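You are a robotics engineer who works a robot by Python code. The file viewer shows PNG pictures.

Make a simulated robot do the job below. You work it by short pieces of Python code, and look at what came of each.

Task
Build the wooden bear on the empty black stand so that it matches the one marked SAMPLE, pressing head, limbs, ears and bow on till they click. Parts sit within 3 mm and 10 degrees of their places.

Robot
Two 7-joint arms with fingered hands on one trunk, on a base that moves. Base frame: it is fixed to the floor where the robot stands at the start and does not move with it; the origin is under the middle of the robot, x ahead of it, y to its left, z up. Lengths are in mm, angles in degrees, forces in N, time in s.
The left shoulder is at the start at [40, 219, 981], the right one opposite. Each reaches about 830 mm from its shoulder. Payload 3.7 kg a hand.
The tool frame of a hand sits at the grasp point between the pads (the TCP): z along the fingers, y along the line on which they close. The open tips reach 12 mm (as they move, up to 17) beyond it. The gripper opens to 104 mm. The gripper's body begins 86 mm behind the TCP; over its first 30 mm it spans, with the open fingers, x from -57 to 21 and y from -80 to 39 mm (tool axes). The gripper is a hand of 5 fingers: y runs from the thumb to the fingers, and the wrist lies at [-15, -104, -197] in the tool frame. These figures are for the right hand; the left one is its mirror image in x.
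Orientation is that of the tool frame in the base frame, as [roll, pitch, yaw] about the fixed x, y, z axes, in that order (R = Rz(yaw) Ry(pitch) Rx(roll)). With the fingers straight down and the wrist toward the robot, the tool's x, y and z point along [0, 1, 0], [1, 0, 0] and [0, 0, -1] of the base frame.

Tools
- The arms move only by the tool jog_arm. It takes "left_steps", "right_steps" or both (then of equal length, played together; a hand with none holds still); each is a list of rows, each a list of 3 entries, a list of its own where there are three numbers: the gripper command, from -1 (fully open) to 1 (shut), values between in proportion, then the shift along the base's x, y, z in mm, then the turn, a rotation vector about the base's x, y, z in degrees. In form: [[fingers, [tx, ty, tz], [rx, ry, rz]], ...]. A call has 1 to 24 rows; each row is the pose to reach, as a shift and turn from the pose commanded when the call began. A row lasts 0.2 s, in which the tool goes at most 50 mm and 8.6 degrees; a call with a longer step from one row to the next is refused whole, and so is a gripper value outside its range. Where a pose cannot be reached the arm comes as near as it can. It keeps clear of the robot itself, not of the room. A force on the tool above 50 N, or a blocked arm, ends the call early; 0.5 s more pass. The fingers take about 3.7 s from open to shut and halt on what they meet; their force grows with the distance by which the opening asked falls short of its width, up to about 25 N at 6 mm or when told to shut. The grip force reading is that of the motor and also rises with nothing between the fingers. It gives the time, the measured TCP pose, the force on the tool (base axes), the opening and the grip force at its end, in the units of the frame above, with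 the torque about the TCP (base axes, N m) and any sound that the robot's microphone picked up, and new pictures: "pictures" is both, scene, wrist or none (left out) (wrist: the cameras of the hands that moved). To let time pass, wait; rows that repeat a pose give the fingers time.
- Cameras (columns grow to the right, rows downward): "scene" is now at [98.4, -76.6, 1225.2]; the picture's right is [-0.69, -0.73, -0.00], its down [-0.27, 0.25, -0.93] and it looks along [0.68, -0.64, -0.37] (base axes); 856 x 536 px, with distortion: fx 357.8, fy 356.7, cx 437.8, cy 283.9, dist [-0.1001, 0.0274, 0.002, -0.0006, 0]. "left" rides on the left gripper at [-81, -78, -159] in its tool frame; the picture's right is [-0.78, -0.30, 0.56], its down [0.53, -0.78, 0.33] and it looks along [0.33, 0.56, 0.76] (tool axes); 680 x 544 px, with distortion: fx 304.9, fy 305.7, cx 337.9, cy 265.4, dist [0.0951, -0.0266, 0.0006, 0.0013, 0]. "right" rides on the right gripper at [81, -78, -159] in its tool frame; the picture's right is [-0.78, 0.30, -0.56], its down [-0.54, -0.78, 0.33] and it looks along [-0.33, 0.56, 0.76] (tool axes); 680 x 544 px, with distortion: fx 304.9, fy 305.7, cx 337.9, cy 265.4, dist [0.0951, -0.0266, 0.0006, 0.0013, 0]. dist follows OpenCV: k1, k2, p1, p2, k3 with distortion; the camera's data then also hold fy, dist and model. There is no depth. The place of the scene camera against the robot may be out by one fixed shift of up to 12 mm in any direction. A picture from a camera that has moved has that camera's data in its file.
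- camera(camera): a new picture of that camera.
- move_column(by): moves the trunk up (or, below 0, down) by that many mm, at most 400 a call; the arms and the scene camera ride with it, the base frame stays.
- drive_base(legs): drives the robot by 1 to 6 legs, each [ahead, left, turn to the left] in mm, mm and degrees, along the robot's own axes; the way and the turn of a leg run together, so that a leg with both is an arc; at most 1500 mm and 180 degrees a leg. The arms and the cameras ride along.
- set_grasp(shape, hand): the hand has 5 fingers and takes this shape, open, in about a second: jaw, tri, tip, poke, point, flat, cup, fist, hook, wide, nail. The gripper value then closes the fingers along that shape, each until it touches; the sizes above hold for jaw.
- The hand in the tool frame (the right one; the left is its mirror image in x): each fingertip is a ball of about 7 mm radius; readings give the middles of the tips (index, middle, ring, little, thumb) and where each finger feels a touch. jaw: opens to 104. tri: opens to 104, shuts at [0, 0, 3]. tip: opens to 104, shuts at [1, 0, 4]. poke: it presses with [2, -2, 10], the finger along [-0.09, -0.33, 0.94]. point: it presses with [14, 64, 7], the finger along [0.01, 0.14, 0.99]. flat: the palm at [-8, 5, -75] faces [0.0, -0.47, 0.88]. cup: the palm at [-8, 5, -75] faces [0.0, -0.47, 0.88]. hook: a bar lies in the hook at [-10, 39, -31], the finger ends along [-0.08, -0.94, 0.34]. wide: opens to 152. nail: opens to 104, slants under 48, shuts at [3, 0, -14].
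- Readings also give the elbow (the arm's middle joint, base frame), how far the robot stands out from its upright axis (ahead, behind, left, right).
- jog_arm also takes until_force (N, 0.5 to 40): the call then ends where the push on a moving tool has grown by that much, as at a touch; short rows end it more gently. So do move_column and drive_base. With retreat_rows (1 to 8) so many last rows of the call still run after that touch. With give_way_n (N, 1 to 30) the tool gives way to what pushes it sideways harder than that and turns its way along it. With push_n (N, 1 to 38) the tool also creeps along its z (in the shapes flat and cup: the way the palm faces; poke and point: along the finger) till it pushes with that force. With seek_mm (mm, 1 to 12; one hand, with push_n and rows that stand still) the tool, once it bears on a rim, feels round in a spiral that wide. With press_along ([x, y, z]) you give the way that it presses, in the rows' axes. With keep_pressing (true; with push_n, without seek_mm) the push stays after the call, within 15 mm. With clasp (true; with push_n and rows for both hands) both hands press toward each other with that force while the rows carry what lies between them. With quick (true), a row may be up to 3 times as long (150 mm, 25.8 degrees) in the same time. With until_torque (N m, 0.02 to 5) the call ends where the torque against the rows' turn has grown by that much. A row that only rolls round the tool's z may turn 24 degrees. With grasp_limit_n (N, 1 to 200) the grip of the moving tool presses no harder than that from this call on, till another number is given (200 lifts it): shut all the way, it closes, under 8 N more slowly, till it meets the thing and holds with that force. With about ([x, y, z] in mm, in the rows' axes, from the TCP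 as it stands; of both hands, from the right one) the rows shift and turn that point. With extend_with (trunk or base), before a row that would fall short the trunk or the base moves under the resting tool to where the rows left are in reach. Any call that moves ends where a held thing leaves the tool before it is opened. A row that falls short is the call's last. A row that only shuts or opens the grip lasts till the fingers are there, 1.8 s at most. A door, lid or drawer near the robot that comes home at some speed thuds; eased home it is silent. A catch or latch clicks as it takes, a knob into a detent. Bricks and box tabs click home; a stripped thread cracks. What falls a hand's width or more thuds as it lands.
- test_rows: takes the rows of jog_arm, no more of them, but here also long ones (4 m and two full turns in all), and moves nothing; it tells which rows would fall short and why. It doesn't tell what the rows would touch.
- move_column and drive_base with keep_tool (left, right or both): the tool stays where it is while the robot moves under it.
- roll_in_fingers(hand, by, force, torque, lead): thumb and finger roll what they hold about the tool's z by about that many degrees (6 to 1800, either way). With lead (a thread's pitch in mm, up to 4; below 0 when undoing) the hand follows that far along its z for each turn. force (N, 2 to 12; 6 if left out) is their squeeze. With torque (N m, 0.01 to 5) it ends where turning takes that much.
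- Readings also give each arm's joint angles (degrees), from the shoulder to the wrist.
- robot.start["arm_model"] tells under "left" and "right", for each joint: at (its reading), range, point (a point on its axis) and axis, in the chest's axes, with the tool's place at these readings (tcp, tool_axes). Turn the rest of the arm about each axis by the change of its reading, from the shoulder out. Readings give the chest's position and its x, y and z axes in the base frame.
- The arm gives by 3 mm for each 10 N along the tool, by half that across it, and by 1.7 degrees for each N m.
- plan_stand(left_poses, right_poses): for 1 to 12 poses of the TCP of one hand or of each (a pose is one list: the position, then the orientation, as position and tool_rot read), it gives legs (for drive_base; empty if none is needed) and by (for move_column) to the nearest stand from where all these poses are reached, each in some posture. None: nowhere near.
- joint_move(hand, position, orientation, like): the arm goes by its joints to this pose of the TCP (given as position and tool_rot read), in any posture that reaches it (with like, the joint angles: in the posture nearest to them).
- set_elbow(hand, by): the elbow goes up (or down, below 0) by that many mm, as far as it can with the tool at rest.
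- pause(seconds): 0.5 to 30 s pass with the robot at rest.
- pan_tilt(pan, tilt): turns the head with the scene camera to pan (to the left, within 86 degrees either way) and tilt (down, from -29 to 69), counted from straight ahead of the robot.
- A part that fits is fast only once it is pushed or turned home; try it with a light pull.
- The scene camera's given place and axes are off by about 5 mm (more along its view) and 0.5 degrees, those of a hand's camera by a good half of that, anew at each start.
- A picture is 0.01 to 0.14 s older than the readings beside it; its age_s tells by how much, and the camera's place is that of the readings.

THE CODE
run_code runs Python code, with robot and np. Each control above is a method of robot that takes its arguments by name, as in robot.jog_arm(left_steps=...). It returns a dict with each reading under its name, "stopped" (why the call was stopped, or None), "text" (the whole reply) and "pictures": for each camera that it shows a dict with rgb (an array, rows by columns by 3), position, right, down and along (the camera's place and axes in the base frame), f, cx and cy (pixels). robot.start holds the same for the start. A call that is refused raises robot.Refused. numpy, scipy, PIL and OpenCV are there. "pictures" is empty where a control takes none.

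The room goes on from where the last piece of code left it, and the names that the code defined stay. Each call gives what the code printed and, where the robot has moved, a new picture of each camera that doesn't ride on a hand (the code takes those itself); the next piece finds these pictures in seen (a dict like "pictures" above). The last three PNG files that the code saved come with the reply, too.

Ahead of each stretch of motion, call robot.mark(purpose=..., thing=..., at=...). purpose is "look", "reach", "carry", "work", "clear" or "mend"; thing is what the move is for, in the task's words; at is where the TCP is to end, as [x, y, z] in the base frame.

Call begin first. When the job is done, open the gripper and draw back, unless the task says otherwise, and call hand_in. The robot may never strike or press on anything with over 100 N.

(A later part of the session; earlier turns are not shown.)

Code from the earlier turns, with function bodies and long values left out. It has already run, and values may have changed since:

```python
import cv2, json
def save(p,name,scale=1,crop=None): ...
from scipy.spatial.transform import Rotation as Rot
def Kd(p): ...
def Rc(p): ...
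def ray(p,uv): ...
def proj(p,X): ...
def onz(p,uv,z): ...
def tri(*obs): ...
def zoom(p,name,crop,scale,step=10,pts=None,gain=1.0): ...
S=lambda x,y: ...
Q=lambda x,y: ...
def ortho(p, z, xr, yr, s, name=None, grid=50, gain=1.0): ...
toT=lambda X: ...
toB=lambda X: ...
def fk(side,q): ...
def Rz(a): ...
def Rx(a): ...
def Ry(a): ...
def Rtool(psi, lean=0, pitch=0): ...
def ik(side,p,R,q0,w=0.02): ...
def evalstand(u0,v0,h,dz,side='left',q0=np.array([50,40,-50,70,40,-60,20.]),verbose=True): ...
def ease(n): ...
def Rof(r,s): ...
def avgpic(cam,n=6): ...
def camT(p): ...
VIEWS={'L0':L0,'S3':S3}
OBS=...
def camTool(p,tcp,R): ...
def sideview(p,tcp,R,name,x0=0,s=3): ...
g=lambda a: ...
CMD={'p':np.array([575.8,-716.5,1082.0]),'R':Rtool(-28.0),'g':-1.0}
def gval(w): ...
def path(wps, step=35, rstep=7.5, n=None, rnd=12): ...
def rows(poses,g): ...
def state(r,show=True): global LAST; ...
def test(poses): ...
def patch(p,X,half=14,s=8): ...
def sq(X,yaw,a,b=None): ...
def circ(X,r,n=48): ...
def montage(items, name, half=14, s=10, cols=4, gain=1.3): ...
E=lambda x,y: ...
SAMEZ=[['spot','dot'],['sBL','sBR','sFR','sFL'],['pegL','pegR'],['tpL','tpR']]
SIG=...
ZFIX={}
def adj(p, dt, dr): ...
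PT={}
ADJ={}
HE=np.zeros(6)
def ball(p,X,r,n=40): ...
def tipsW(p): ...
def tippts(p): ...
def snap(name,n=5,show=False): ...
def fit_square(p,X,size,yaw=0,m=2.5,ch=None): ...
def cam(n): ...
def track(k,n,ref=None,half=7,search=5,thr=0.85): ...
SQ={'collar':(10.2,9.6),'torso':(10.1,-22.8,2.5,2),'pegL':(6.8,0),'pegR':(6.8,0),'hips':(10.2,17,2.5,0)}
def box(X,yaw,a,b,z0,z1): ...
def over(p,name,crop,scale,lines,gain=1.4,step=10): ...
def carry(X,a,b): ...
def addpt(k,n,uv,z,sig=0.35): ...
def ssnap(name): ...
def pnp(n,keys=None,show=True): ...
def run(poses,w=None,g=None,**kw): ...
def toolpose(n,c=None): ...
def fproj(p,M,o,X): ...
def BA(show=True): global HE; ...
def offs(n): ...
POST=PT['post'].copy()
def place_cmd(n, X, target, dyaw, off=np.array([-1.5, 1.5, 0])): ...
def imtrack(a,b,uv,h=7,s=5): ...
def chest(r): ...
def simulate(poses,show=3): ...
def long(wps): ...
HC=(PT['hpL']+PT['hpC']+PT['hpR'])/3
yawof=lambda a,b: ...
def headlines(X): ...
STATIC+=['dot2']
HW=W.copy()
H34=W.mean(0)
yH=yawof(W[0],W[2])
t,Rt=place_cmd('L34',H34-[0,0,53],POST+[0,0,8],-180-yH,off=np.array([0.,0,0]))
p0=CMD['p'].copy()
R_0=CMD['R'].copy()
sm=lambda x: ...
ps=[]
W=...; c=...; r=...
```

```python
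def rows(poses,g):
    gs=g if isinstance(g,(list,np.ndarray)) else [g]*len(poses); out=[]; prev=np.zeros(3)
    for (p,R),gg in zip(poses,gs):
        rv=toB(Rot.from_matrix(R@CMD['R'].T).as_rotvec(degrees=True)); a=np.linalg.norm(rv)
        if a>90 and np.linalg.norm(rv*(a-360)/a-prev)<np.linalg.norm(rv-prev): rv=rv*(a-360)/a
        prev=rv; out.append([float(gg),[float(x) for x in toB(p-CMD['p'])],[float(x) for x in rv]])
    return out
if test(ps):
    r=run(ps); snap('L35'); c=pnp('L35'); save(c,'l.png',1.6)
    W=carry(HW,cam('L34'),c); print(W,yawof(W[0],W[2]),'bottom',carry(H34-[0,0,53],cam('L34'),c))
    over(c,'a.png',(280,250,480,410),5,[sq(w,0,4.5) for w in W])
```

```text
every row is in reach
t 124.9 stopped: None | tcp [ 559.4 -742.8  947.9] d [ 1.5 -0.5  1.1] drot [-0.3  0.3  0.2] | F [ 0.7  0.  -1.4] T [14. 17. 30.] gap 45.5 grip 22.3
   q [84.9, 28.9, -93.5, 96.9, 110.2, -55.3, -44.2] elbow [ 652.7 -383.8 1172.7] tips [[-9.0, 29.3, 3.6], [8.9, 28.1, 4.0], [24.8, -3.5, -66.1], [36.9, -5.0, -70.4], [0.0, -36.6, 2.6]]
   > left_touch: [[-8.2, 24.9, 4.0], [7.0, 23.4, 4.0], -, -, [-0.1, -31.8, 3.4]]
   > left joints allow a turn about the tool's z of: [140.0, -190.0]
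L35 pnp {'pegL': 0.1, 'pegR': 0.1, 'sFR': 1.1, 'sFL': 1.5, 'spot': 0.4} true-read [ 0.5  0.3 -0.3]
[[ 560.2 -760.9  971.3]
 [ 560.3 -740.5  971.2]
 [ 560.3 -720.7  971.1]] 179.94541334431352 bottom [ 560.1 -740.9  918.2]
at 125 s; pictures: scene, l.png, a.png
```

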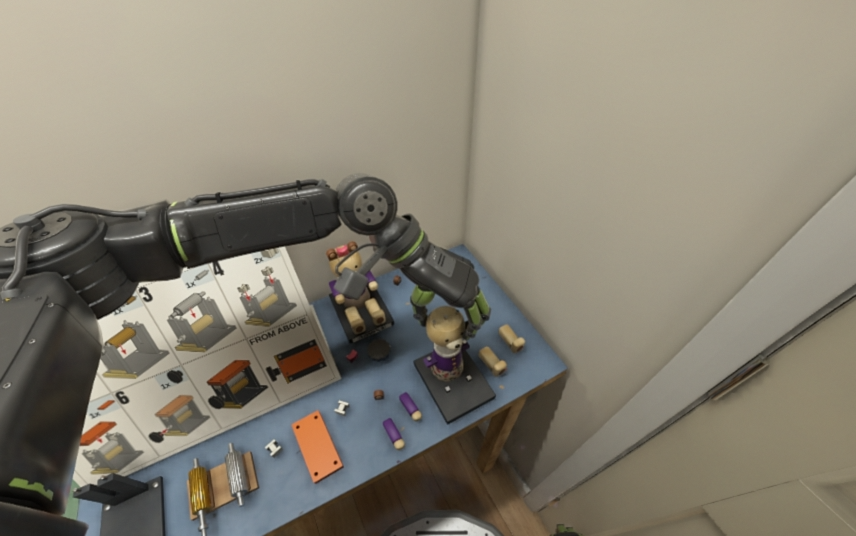

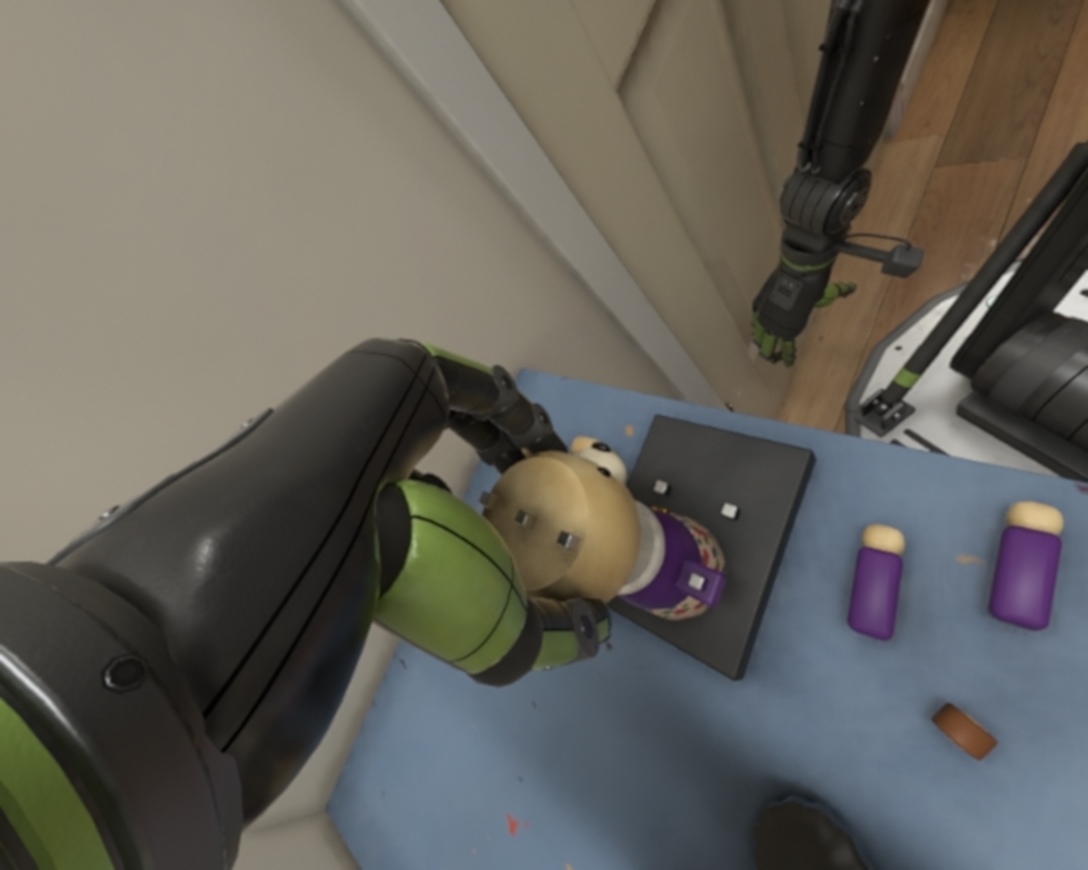

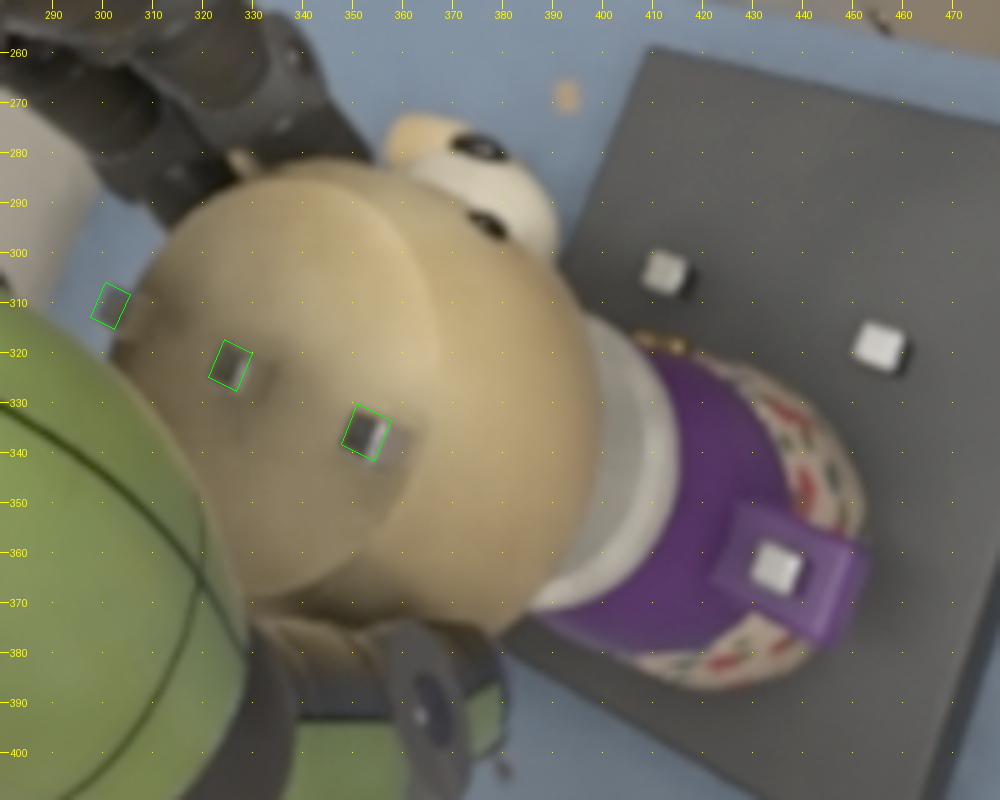

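```python
def blob(p,uv,h=6,sign=-1,ch=None,it=3):
    uv=np.array(uv,float)
    for _ in range(it):
        a=cv2.getRectSubPix(p['rgb'],(2*h+1,2*h+1),tuple(uv)).astype(float); a=a.mean(2) if ch is None else a@np.array(ch,float)
        yy,xx=np.mgrid[-h:h+1,-h:h+1]; ring=np.maximum(abs(xx),abs(yy))>=h-1
        D=np.stack([np.ones(a.size),xx.ravel(),yy.ravel()],1); bg=(D@np.linalg.lstsq(D[ring.ravel()],a[ring],rcond=None)[0]).reshape(a.shape)
        w=sign*(a-bg); w=np.clip(w-0.3*w.max(),0,None); uv=uv+[(w*xx).sum()/w.sum(),(w*yy).sum()/w.sum()]
    return tuple(uv)
def blobW(p,X,half=5,sign=-1,ch=None):
    X=np.array(X,float)
    for _ in range(4):
        a,U,V=patch(p,X,half,4); a=a.astype(float); a=a.mean(2) if ch is None else a@np.array(ch,float); ring=np.maximum(abs(U),abs(V))>=half-0.8
        D=np.stack([np.ones(a.size),U.ravel(),V.ravel()],1); bg=(D@np.linalg.lstsq(D[ring.ravel()],a[ring],rcond=None)[0]).reshape(a.shape)
        w=sign*(a-bg); q=w.max()/(np.std((a-bg)[ring])+.3); w=np.clip(w-0.3*w.max(),0,None)+1e-9; X=X+[(w*U).sum()/w.sum(),(w*V).sum()/w.sum(),0]
    return X,q
BL={'dot':(5,-1,None),'dot2':(5,-1,None),'spot':(8,1,(1,0,-1)),'rst':(9,1,(1,0,-1)),'sp4':(8,1,(1,0,-1))}
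addpt('rst','L35',(513/1.6-.5,825/1.6-.5),800.3); addpt('sp4','L35',(969/1.6-.5,559/1.6-.5),800.3); SAMEZ[0]+=['rst','sp4']
track0=track
def track(k,n,**kw):
    if k not in BL: return track0(k,n,**kw)
    p=cam(n); X=PT[k]; uv=proj(p,sq(X,0,2*BL[k][0])); OBS[k].pop(n,None)
    if uv.min()<1 or uv[:,0].max()>p['rgb'].shape[1]-2 or uv[:,1].max()>p['rgb'].shape[0]-2 or (X-p['position'])@p['along']<0.55*np.linalg.norm(X-p['position']): return None
    a=patch(p,X,BL[k][0],2)[0].astype(float); ring=np.vstack([a[0],a[-1],a[:,0],a[:,-1]])
    if (ring[:,2]-ring[:,0]).min()<3: return None
    Y,q=blobW(p,X,*BL[k])
    if q<5 or np.linalg.norm(Y-X)>4: return None
    OBS[k][n]=tuple(proj(p,Y)[0]); return round(q,1),(Y-X)[:2]
LV=[n for n in ADJ if n[0]=='L' and n!='L11']
for k in BL:
    print(k,[n for n in LV+['S3'] if track(k,n)]); SIG[k]=0.35
STATIC+=['rst','sp4']
for k in ('sBL','sBR','sFR','sFL'): SIG[k]=1.2
OBS['sBL']['L35']=(737/1.6-.5,677/1.6-.5)
for k,uv in zip(('hpL','hpC','hpR'),[(300.9,310.2),(324.2,321.3),(350.8,334.3)]): OBS[k]['L33']=uv; SIG[k]=0.4
def sqobs(k,n,uv,z,size,yaw=0,m=1.5,ch=None):
    p=cam(n); Y,y,s=fit_square(p,onz(p,uv,z),size,yaw,m,ch); OBS.setdefault(k,{})[n]=tuple(proj(p,Y)[0]); return Y,round(y,1),round(s,1)
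print(sqobs('shL','L35',(434.7,363.2),877,5.8,ch=1)); 
for n,uv in {'L28':(383.7,288),'L29':(370.8,279.3),'L31':(364.3,275.3)}.items(): print(sqobs('shR',n,uv,877,5.8,ch=1))
OBS['shL']['L32']=E(357,849); SAMEZ.append(['shL','shR']); SIG['shL']=0.5
BA(show=['hpL','hpC','hpR','post','spot','sBR','pegL','pegR','shL','shR','dot','dot2','rst','sp4','pbase','pstep'])
HC=PT['hpC']; POST=PT['post'].copy()
HW=np.array([onz(cam('L34'),uv,HC[2]) for uv in [(301.8,310.9),(325.6,322.6),(352.7,336)]]); H34=(HW[0]+2*HW[1]+HW[2])/4
W=carry(HW,cam('L34'),cam('L35')); print(W,yawof(W[0],W[2]),'bottom',carry(H34*[1,1,0]+[0,0,PT['spot'][2]],cam('L34'),cam('L35')))
zoom(cam('L32'),'a.png',(180,470,260,544),8,gain=1.5)
```

```text
dot ['L0', 'L1', 'L15', 'L32', 'L33', 'L34']
dot2 ['L9', 'L12', 'L13', 'L14', 'L15', 'L16', 'L32', 'L34', 'L35']
spot ['L0', 'L5', 'L6', 'L7', 'L8', 'L12', 'L13', 'L14', 'L15', 'L28', 'L29', 'L30', 'L31', 'L35', 'S3']
rst []
sp4 ['L0', 'L12', 'L13', 'L14', 'L32', 'L35', 'S3']
(array([ 558.6, -708.3,  877. ]), -0.9, 5.5)
(array([ 562. , -778.5,  877. ]), 8.5, 7.2)
(array([ 558.8, -775.7,  877. ]), 20.0, 7.2)
(array([ 558.8, -776.2,  877. ]), 12.9, 7.2)
HE [-1.99, -2.14, 1.87, 0.11, 0.03, -0.33] sd [0.63, 0.64, 0.85, 0.11, 0.11, 0.14] cost 185.8 386
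   pegL [ 517.8 -721.7  824.3] sd [0.5 0.5 0.8] 15 {}
   pegR [ 518.  -763.7  824.3] sd [0.5 0.5 0.8] 15 {}
   post [ 558.5 -742.4  908.7] sd [0.5 0.4 1. ] 5 {}
    sBR [ 597.9 -789.6  812.4] sd [0.6 0.5 0.9] 9 {'L1': 0.7}
   spot [ 484.  -812.8  799.9] sd [0.5 0.6 0.7] 15 {}
    hpL [ 718.7 -750.4  853.4] sd [0.5 0.5 0.8] 4 {}
    dot [ 620.6 -769.7  799.9] sd [0.4 0.4 0.7] 6 {}
  pstep [ 552.6 -742.3  898.5] sd [1.2 0.5 3.5] 2 {}
  pbase [ 554.3 -742.9  813.5] sd [1.7 0.5 6.5] 2 {}
    hpR [ 721.3 -789.3  853.3] sd [0.5 0.5 0.8] 7 {'L5': 0.7}
    hpC [ 720.1 -769.9  853.4] sd [0.5 0.5 0.8] 5 {}
   dot2 [ 676.7 -803.6  799.9] sd [0.5 0.4 0.7] 9 {}
    sp4 [ 500.  -627.3  799.9] sd [0.6 0.6 0.7] 7 {}
    shL [ 559.3 -712.1  859.6] sd [0.8 2.6 7.1] 2 {'L35': 1.8, 'L32': 17.9}
    shR [ 570.1 -781.1  859.5] sd [4.6 2.  7.1] 3 {'L28': 1.8, 'L29': 1.2}
[[ 560.7 -759.4  970.9]
 [ 560.7 -739.3  970.8]
 [ 560.6 -719.5  970.8]] -179.88632192728502 bottom [ 560.6 -739.6  917.4]
at 125 s; pictures: a.png
```

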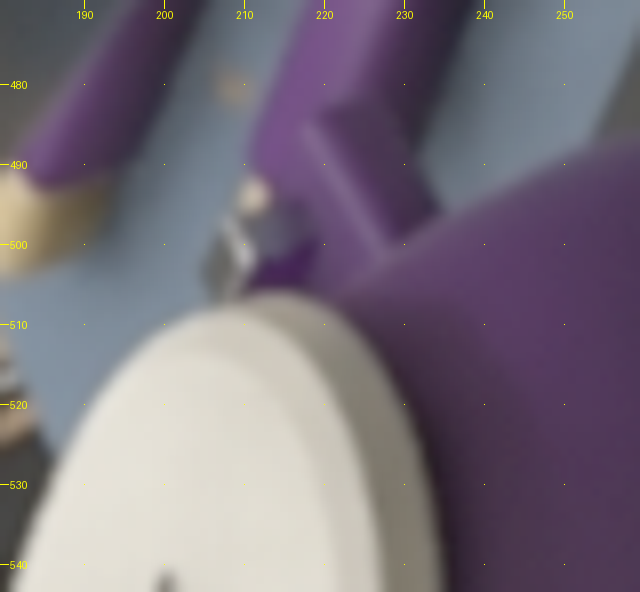

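```python
OBS['shR']={'L28':(383.7,288),'L29':(370.8,279.3),'L31':(364.3,275.3)}; OBS['shL']['L32']=(208.3,501.5); PT['shL']=np.array([559,-709,877.]); PT['shR']=np.array([559,-776,877.]); SIG['shR']=0.4
print(proj(cam('L32'),PT['shL']),[onz(cam(n),uv,877) for n,uv in OBS['shR'].items()])
BA(show=['hpL','hpC','hpR','post','spot','sBR','pegL','pegR','shL','shR','dot','dot2','sp4','pbase','pstep'])
HC=PT['hpC']; POST=PT['post'].copy()
HW=np.array([onz(cam('L34'),uv,HC[2]) for uv in [(301.8,310.9),(325.6,322.6),(352.7,336)]]); H34=(HW[0]+2*HW[1]+HW[2])/4
W=carry(HW,cam('L34'),cam('L35')); print(W,yawof(W[0],W[2]),'bottom',carry(H34*[1,1,0]+[0,0,PT['spot'][2]],cam('L34'),cam('L35')))
S35=ssnap('S35'); H35=carry(H34,cam('L34'),cam('L35'))
def headlines(X): return [circ(X-[0,0,5],23.7)]+[circ(X-[0,0,5+d],rr) for d,rr in((22,30),(38,26))]
over(S35,'a.png',(415,295,480,385),10,headlines(H35)+[circ(POST-[0,0,14],22.3)]); over(cam('L35'),'b.png',(280,250,480,410),5,headlines(H35)+[circ(POST-[0,0,10],20),circ(POST-[0,0,16],22.3)])
```

```text
[[205.3 502.9]] [array([ 557.3, -775. ,  877. ]), array([ 557.2, -775.4,  877. ]), array([ 557. , -775.1,  877. ])]
HE [-2.25, -2.07, 1.74, 0.1, 0.15, -0.29] sd [0.63, 0.63, 0.84, 0.11, 0.1, 0.14] cost 82.9 386
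   pegL [ 517.4 -721.5  824.4] sd [0.5 0.5 0.8] 15 {}
   pegR [ 517.6 -763.5  824.4] sd [0.5 0.5 0.8] 15 {}
   post [ 558.5 -742.2  908.1] sd [0.5 0.4 1. ] 5 {}
    sBR [ 597.4 -789.5  812.4] sd [0.6 0.5 0.9] 9 {'L1': 0.8}
   spot [ 483.5 -812.6  799.9] sd [0.5 0.6 0.7] 15 {}
    hpL [ 718.4 -750.2  853.1] sd [0.5 0.5 0.8] 4 {}
    dot [ 620.1 -769.6  799.9] sd [0.4 0.4 0.7] 6 {}
  pstep [ 552.5 -742.1  898.2] sd [1.2 0.5 3.5] 2 {}
  pbase [ 553.2 -742.8  816.5] sd [1.6 0.5 6.4] 2 {}
    hpR [ 720.9 -789.2  853.1] sd [0.5 0.5 0.8] 7 {'L5': 0.7}
    hpC [ 719.8 -769.7  853.1] sd [0.5 0.5 0.8] 5 {}
   dot2 [ 676.2 -803.6  799.9] sd [0.4 0.4 0.7] 9 {}
    sp4 [ 499.7 -626.9  799.8] sd [0.6 0.6 0.7] 7 {}
    shL [ 558.7 -708.4  874.7] sd [0.5 0.5 0.9] 2 {}
    shR [ 558.2 -775.6  874.6] sd [0.6 0.5 0.9] 3 {}
[[ 560.4 -759.9  970.7]
 [ 560.4 -739.8  970.6]
 [ 560.4 -720.   970.6]] -179.99332113011243 bottom [ 560.3 -740.1  917.4]
scene shift [0.  0.3]
at 125 s; pictures: a.png, b.png
```

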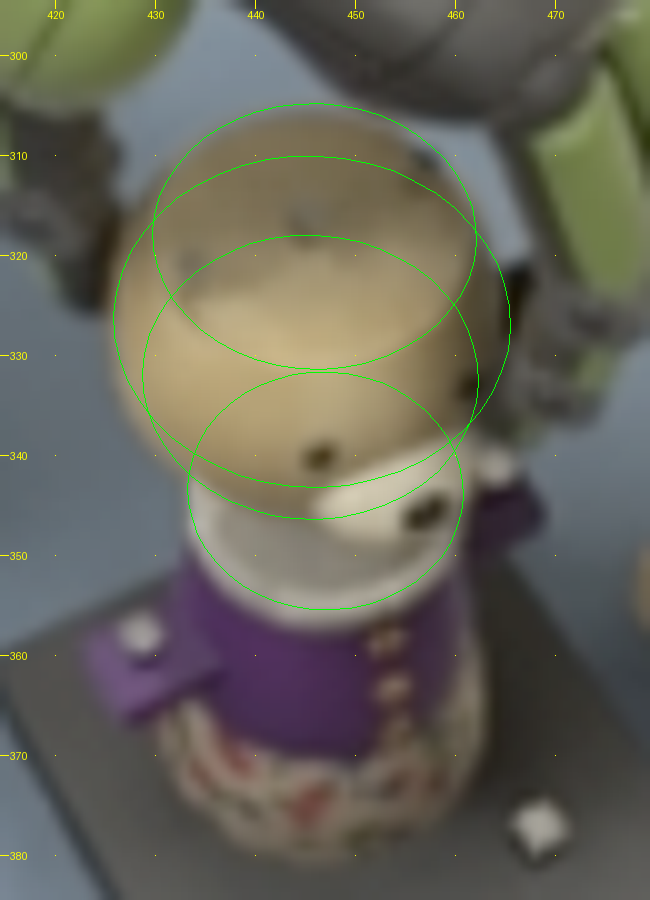

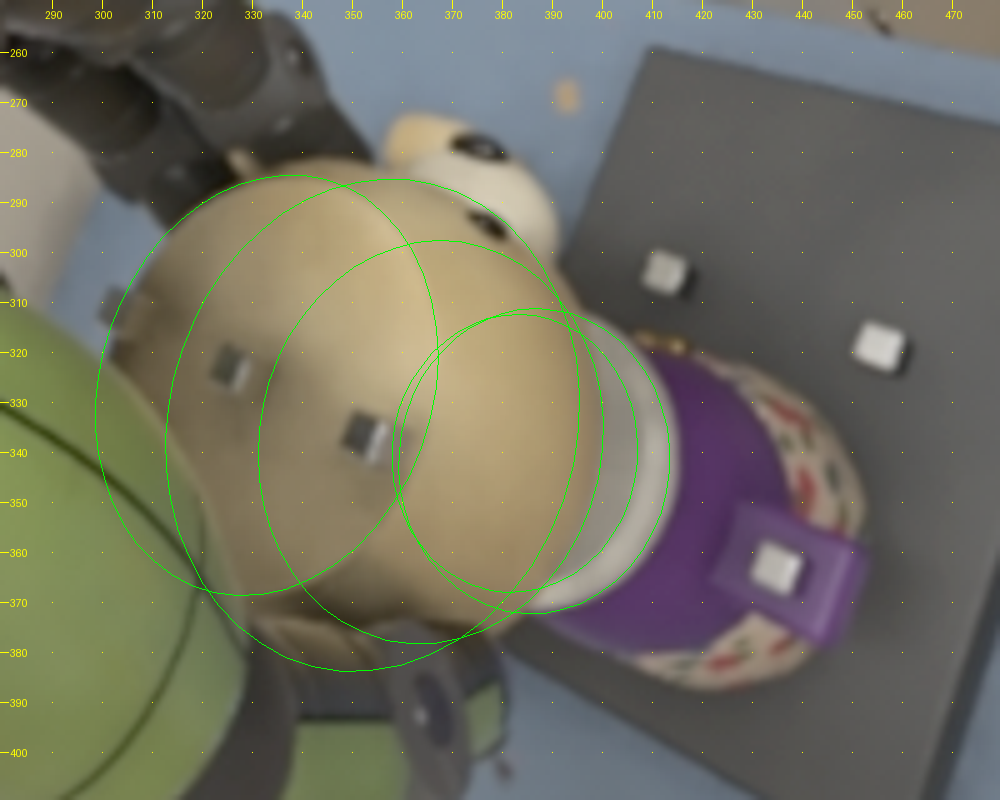

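```python
SQ['shL']=(5.6,0,1.5,1); STATIC=['pegL','pegR','sBL','sBR','sFR','sFL','spot','dot','dot2','sp3','sp4','shL']
HB=H34*[1,1,0]+[0,0,PT['spot'][2]]
t=CMD['p']+[-1.8,-2.1,-6]
r=run([(t,CMD['R'])]*1); snap('L36'); c=pnp('L36'); B=carry(HB,cam('L34'),c); print('bottom',B)
e=POST-B; 
if np.linalg.norm(e[:2])<1.5:
    t=CMD['p']+e*[1,1,0]
    r=run([(t-[0,0,d],CMD['R']) for d in np.arange(0.5,16,1.5)],until_force=4)
    snap('L37'); c=pnp('L37'); print('bottom',carry(HB,cam('L34'),c)); zoom(c,'b.png',(280,250,480,410),5,gain=1.3)
```

```text
t 125.6 stopped: None | tcp [ 557.9 -744.6  941.1] d [ 1.8 -0.2  0.3] drot [-0.2  0.3  0.2] | F [ 0.5 -0.1 -0.1] T [-14. -17.   0.] gap 45.5 grip 22.2
   q [85.0, 28.4, -95.0, 96.7, 110.1, -53.9, -44.4] elbow [ 651.9 -383.4 1175.9] tips [[-9.0, 29.3, 3.6], [8.9, 28.1, 4.0], [24.8, -3.5, -66.1], [36.9, -5.0, -70.4], [0.0, -36.6, 2.6]]
   > left_touch: [[-8.1, 25.0, 3.9], [7.0, 23.4, 4.5], -, -, [0.4, -32.0, 2.5]]
   > left joints allow a turn about the tool's z of: [140.0, -190.0]
L36 pnp {'pegL': 0.1, 'pegR': 0.2, 'sFR': 1.1, 'spot': 0.1, 'dot2': 0.2, 'sp4': 0.2, 'shL': 0.0} true-read [ 0.3 -0.2  0.2]
bottom [ 558.2 -741.3  910.3]
t 127.9 stopped: stopped in row 9 (left hand): the force on the tool changed by as much as was asked; the commanded pose now lies on the row's line, as far along as the tool got | tcp [ 556.9 -744.4  933.9] d [0.5 1.  0. ] drot [-0.3  0.3  0.3] | F [ 0.2 -1.4 -1. ] T [-46.  21.  10.] gap 45.1 grip 22.4
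   q [83.9, 28.3, -95.0, 96.3, 109.4, -53.4, -44.8] elbow [ 650.9 -384.1 1172.4] tips [[-9.0, 29.3, 3.6], [8.9, 28.1, 4.0], [24.8, -3.5, -66.1], [36.9, -5.0, -70.4], [0.0, -36.6, 2.6]]
   > left_touch: [[-7.7, 24.8, 4.5], [7.0, 24.5, 3.9], -, -, [-1.0, -30.5, 2.7]]
   > left joints allow a turn about the tool's z of: [140.0, -190.0]
   > stopped in row 9 (left hand): the force on the tool changed by as much as was asked; the commanded pose now lies on the row's line, as far along as the tool got
L37 pnp {'pegL': 0.1, 'pegR': 0.1, 'sFR': 1.2, 'spot': 0.2, 'dot2': 0.1, 'sp4': 0.1, 'shL': 0.1} true-read [-0.2 -0.5  0.1]
bottom [ 558.2 -742.4  902.3]
at 128 s; pictures: scene, b.png
```

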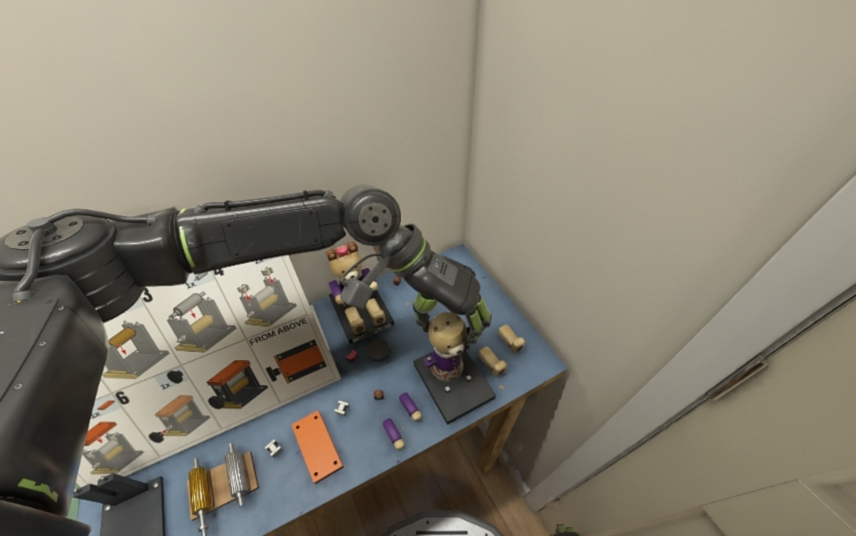

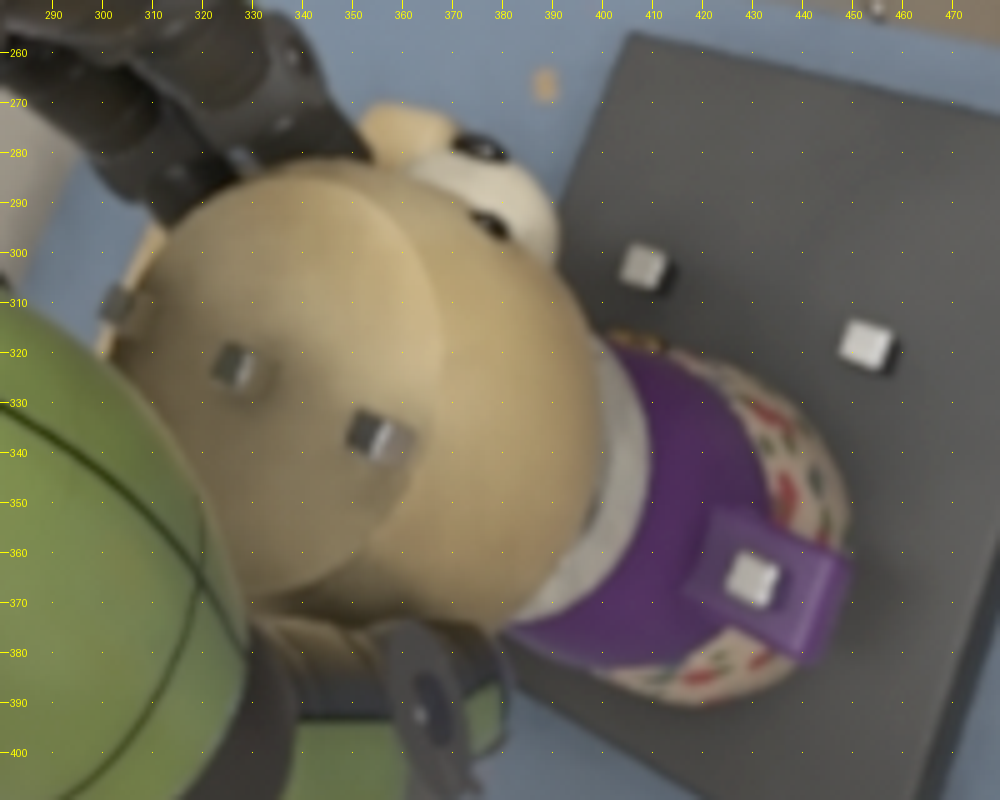

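```python
robot.mark(purpose='work',thing='head',at=list(toB(CMD['p']-[0,0,5])))
t=CMD['p'].copy()
r=run([(t-[0,0,d],CMD['R']) for d in np.arange(1.5,15,1.5)],until_force=20)
snap('L38'); c=pnp('L38'); print('bottom',carry(HB,cam('L34'),c)); zoom(c,'b.png',(280,250,480,410),5,gain=1.3)
```

```text
t 129.9 stopped: None | tcp [ 557.6 -746.1  926.5] d [ 1.3 -0.7  6.1] drot [-0.5  0.2  0.1] | F [-1.3  0.6 12.3] T [ 42. -41. -10.] gap 45.2 grip 21.7
   q [83.0, 28.1, -95.1, 95.8, 108.8, -53.0, -45.3] elbow [ 653.4 -383.9 1163.9] tips [[-9.0, 29.3, 3.6], [8.9, 28.1, 4.0], [24.8, -3.5, -66.1], [36.9, -5.0, -70.4], [0.0, -36.6, 2.6]]
   > left_touch: [[-7.6, 25.0, 4.0], [7.2, 23.9, 4.1], -, -, [-0.1, -31.9, 2.3]]
   > left joints allow a turn about the tool's z of: [140.0, -190.0]
   > heard: snap
L38 pnp {'pegL': 0.0, 'pegR': 0.1, 'sFR': 1.1, 'sFL': 1.5, 'spot': 0.2, 'dot2': 0.1, 'sp4': 0.1, 'shL': 0.1} true-read [-0.2  0.7  0.4]
bottom [ 558.5 -743.1  896.3]
at 130 s; pictures: scene, b.png
```

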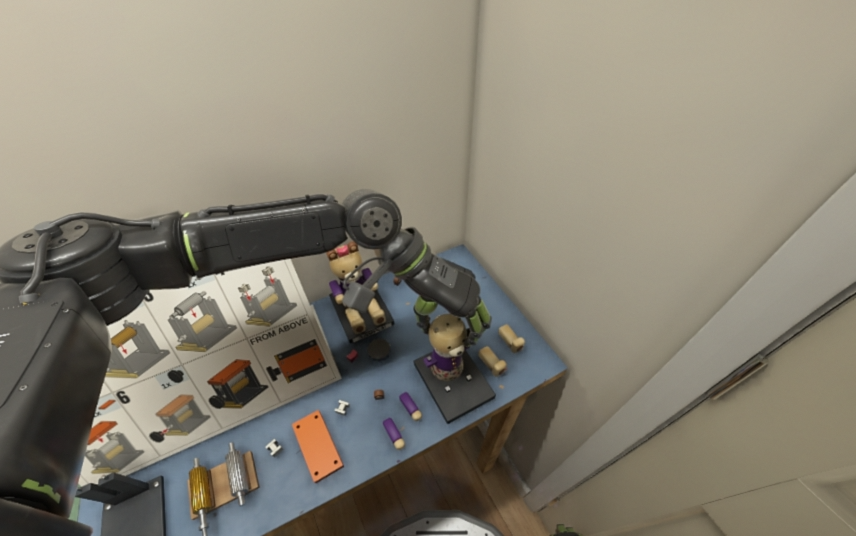

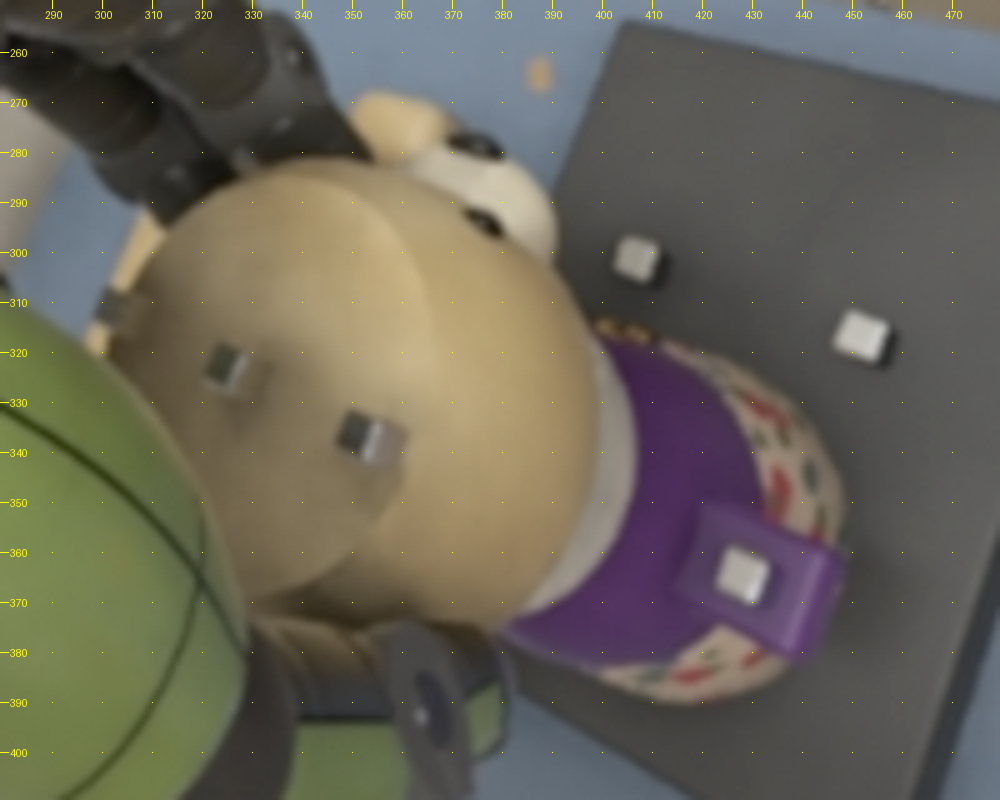

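```python
r=run([(CMD['p']+[0,0,d],CMD['R']) for d in (5,8,8)])
robot.mark(purpose='clear',thing='head',at=list(toB([556,-745,990])))
r=run([(CMD['p']-[0,0,1],CMD['R'])]*2,w=72)
snap('L39'); c=pnp('L39'); zoom(c,'c.png',(280,280,380,360),9,gain=1.3)
def toolx(n,uv,x):
    v=VIEWS[n]; c=adj(v,HE[:3],HE[3:]); o,d=ray(c,uv); o=(o-v['tcp'])@v['R']; d=d@v['R']; return o+d*(x-o[0])/d[0]
print('L18 DIP',toolx('L18',(341,267),-15),'thumb IP',toolx('L18',(361,375),-8))
print('L4 PIP',toolx('L4',(313,237),-17),'DIP',toolx('L4',(339,261),-15),'thumb IP',toolx('L4',(364,388),-8),'thumb MP',toolx('L4',(322,400),0))
print('L1 PIP',toolx('L1',(309,229),-17),'DIP',toolx('L1',(331,243),-15),'thumb IP',toolx('L1',(373,411),-8))
print('L31 mid PIP',toolx('L31',(300,282),2),'DIP',toolx('L31',(300,318),3),'thumb IP',toolx('L27',(361,405),-9))
items=[('leg '+n,cam(n),np.array([540,-852,810.]),[]) for n in ('L1','L8','L14','L16')]
montage(items,'a.png',half=62,s=5,cols=2,gain=1.1)
montage([('sample '+n,cam(n),np.array([745,-650,825.]),[]) for n in ('L0','L1','L32','S3')],'b.png',half=62,s=5,cols=2,gain=1.3)
```

```text
t 130.6 stopped: None | tcp [ 558.4 -745.2  927.8] d [ 2.   0.1 -0.6] drot [-0.2  0.2  0.1] | F [-1.2 -1.2 -1.3] T [-49.  12.  10.] gap 45.1 grip 21.9
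   q [83.2, 28.1, -94.9, 96.0, 108.8, -53.4, -44.9] elbow [ 652.1 -384.3 1165.9] tips [[-9.0, 29.3, 3.6], [8.9, 28.1, 4.0], [24.8, -3.5, -66.1], [36.9, -5.0, -70.4], [0.0, -36.6, 2.6]]
   > left_touch: [[-8.0, 24.8, 4.7], [7.0, 24.4, 3.8], -, -, [0.6, -31.4, 3.1]]
   > left joints allow a turn about the tool's z of: [140.0, -190.0]
t 132.1 stopped: None | tcp [ 557.2 -747.   926.4] d [ 0.8 -1.7 -1. ] drot [-0.2  0.2  0.1] | F [-0.9 -0.2  0.1] T [19. -5. 20.] gap 73.7 grip 0.0
   q [83.0, 27.9, -94.9, 95.6, 108.8, -53.4, -45.1] elbow [ 656.  -382.9 1164.9] tips [[-8.2, 42.8, 4.2], [8.3, 42.2, 3.4], [25.1, -7.6, -55.2], [36.2, -8.8, -62.1], [-0.1, -45.1, 2.9]]
   > left joints allow a turn about the tool's z of: [140.0, -190.0]
L39 pnp {'pegL': 0.1, 'pegR': 0.1, 'sFR': 1.1, 'sFL': 1.6, 'spot': 0.1, 'dot2': 0.0, 'sp4': 0.2, 'shL': 0.1} true-read [ 0.1 -0.1  0.8]
L18 DIP [-15.   31.4 -10.6] thumb IP [ -8.  -35.9 -19.6]
L4 PIP [-17.   43.7 -35.6] DIP [-15.   39.6  -6.9] thumb IP [ -8.  -40.9 -17.9] thumb MP [  0.  -43.7 -43.4]
L1 PIP [-17.   48.7 -36.3] DIP [-15.   54.   -7.7] thumb IP [ -8.  -52.7 -16. ]
L31 mid PIP [  2.   20.9 -33.2] DIP [  3.   -3.9 -40.6] thumb IP [ -9.  -50.1 -28.9]
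at 132 s; pictures: scene, c.png, a.png, b.png
```

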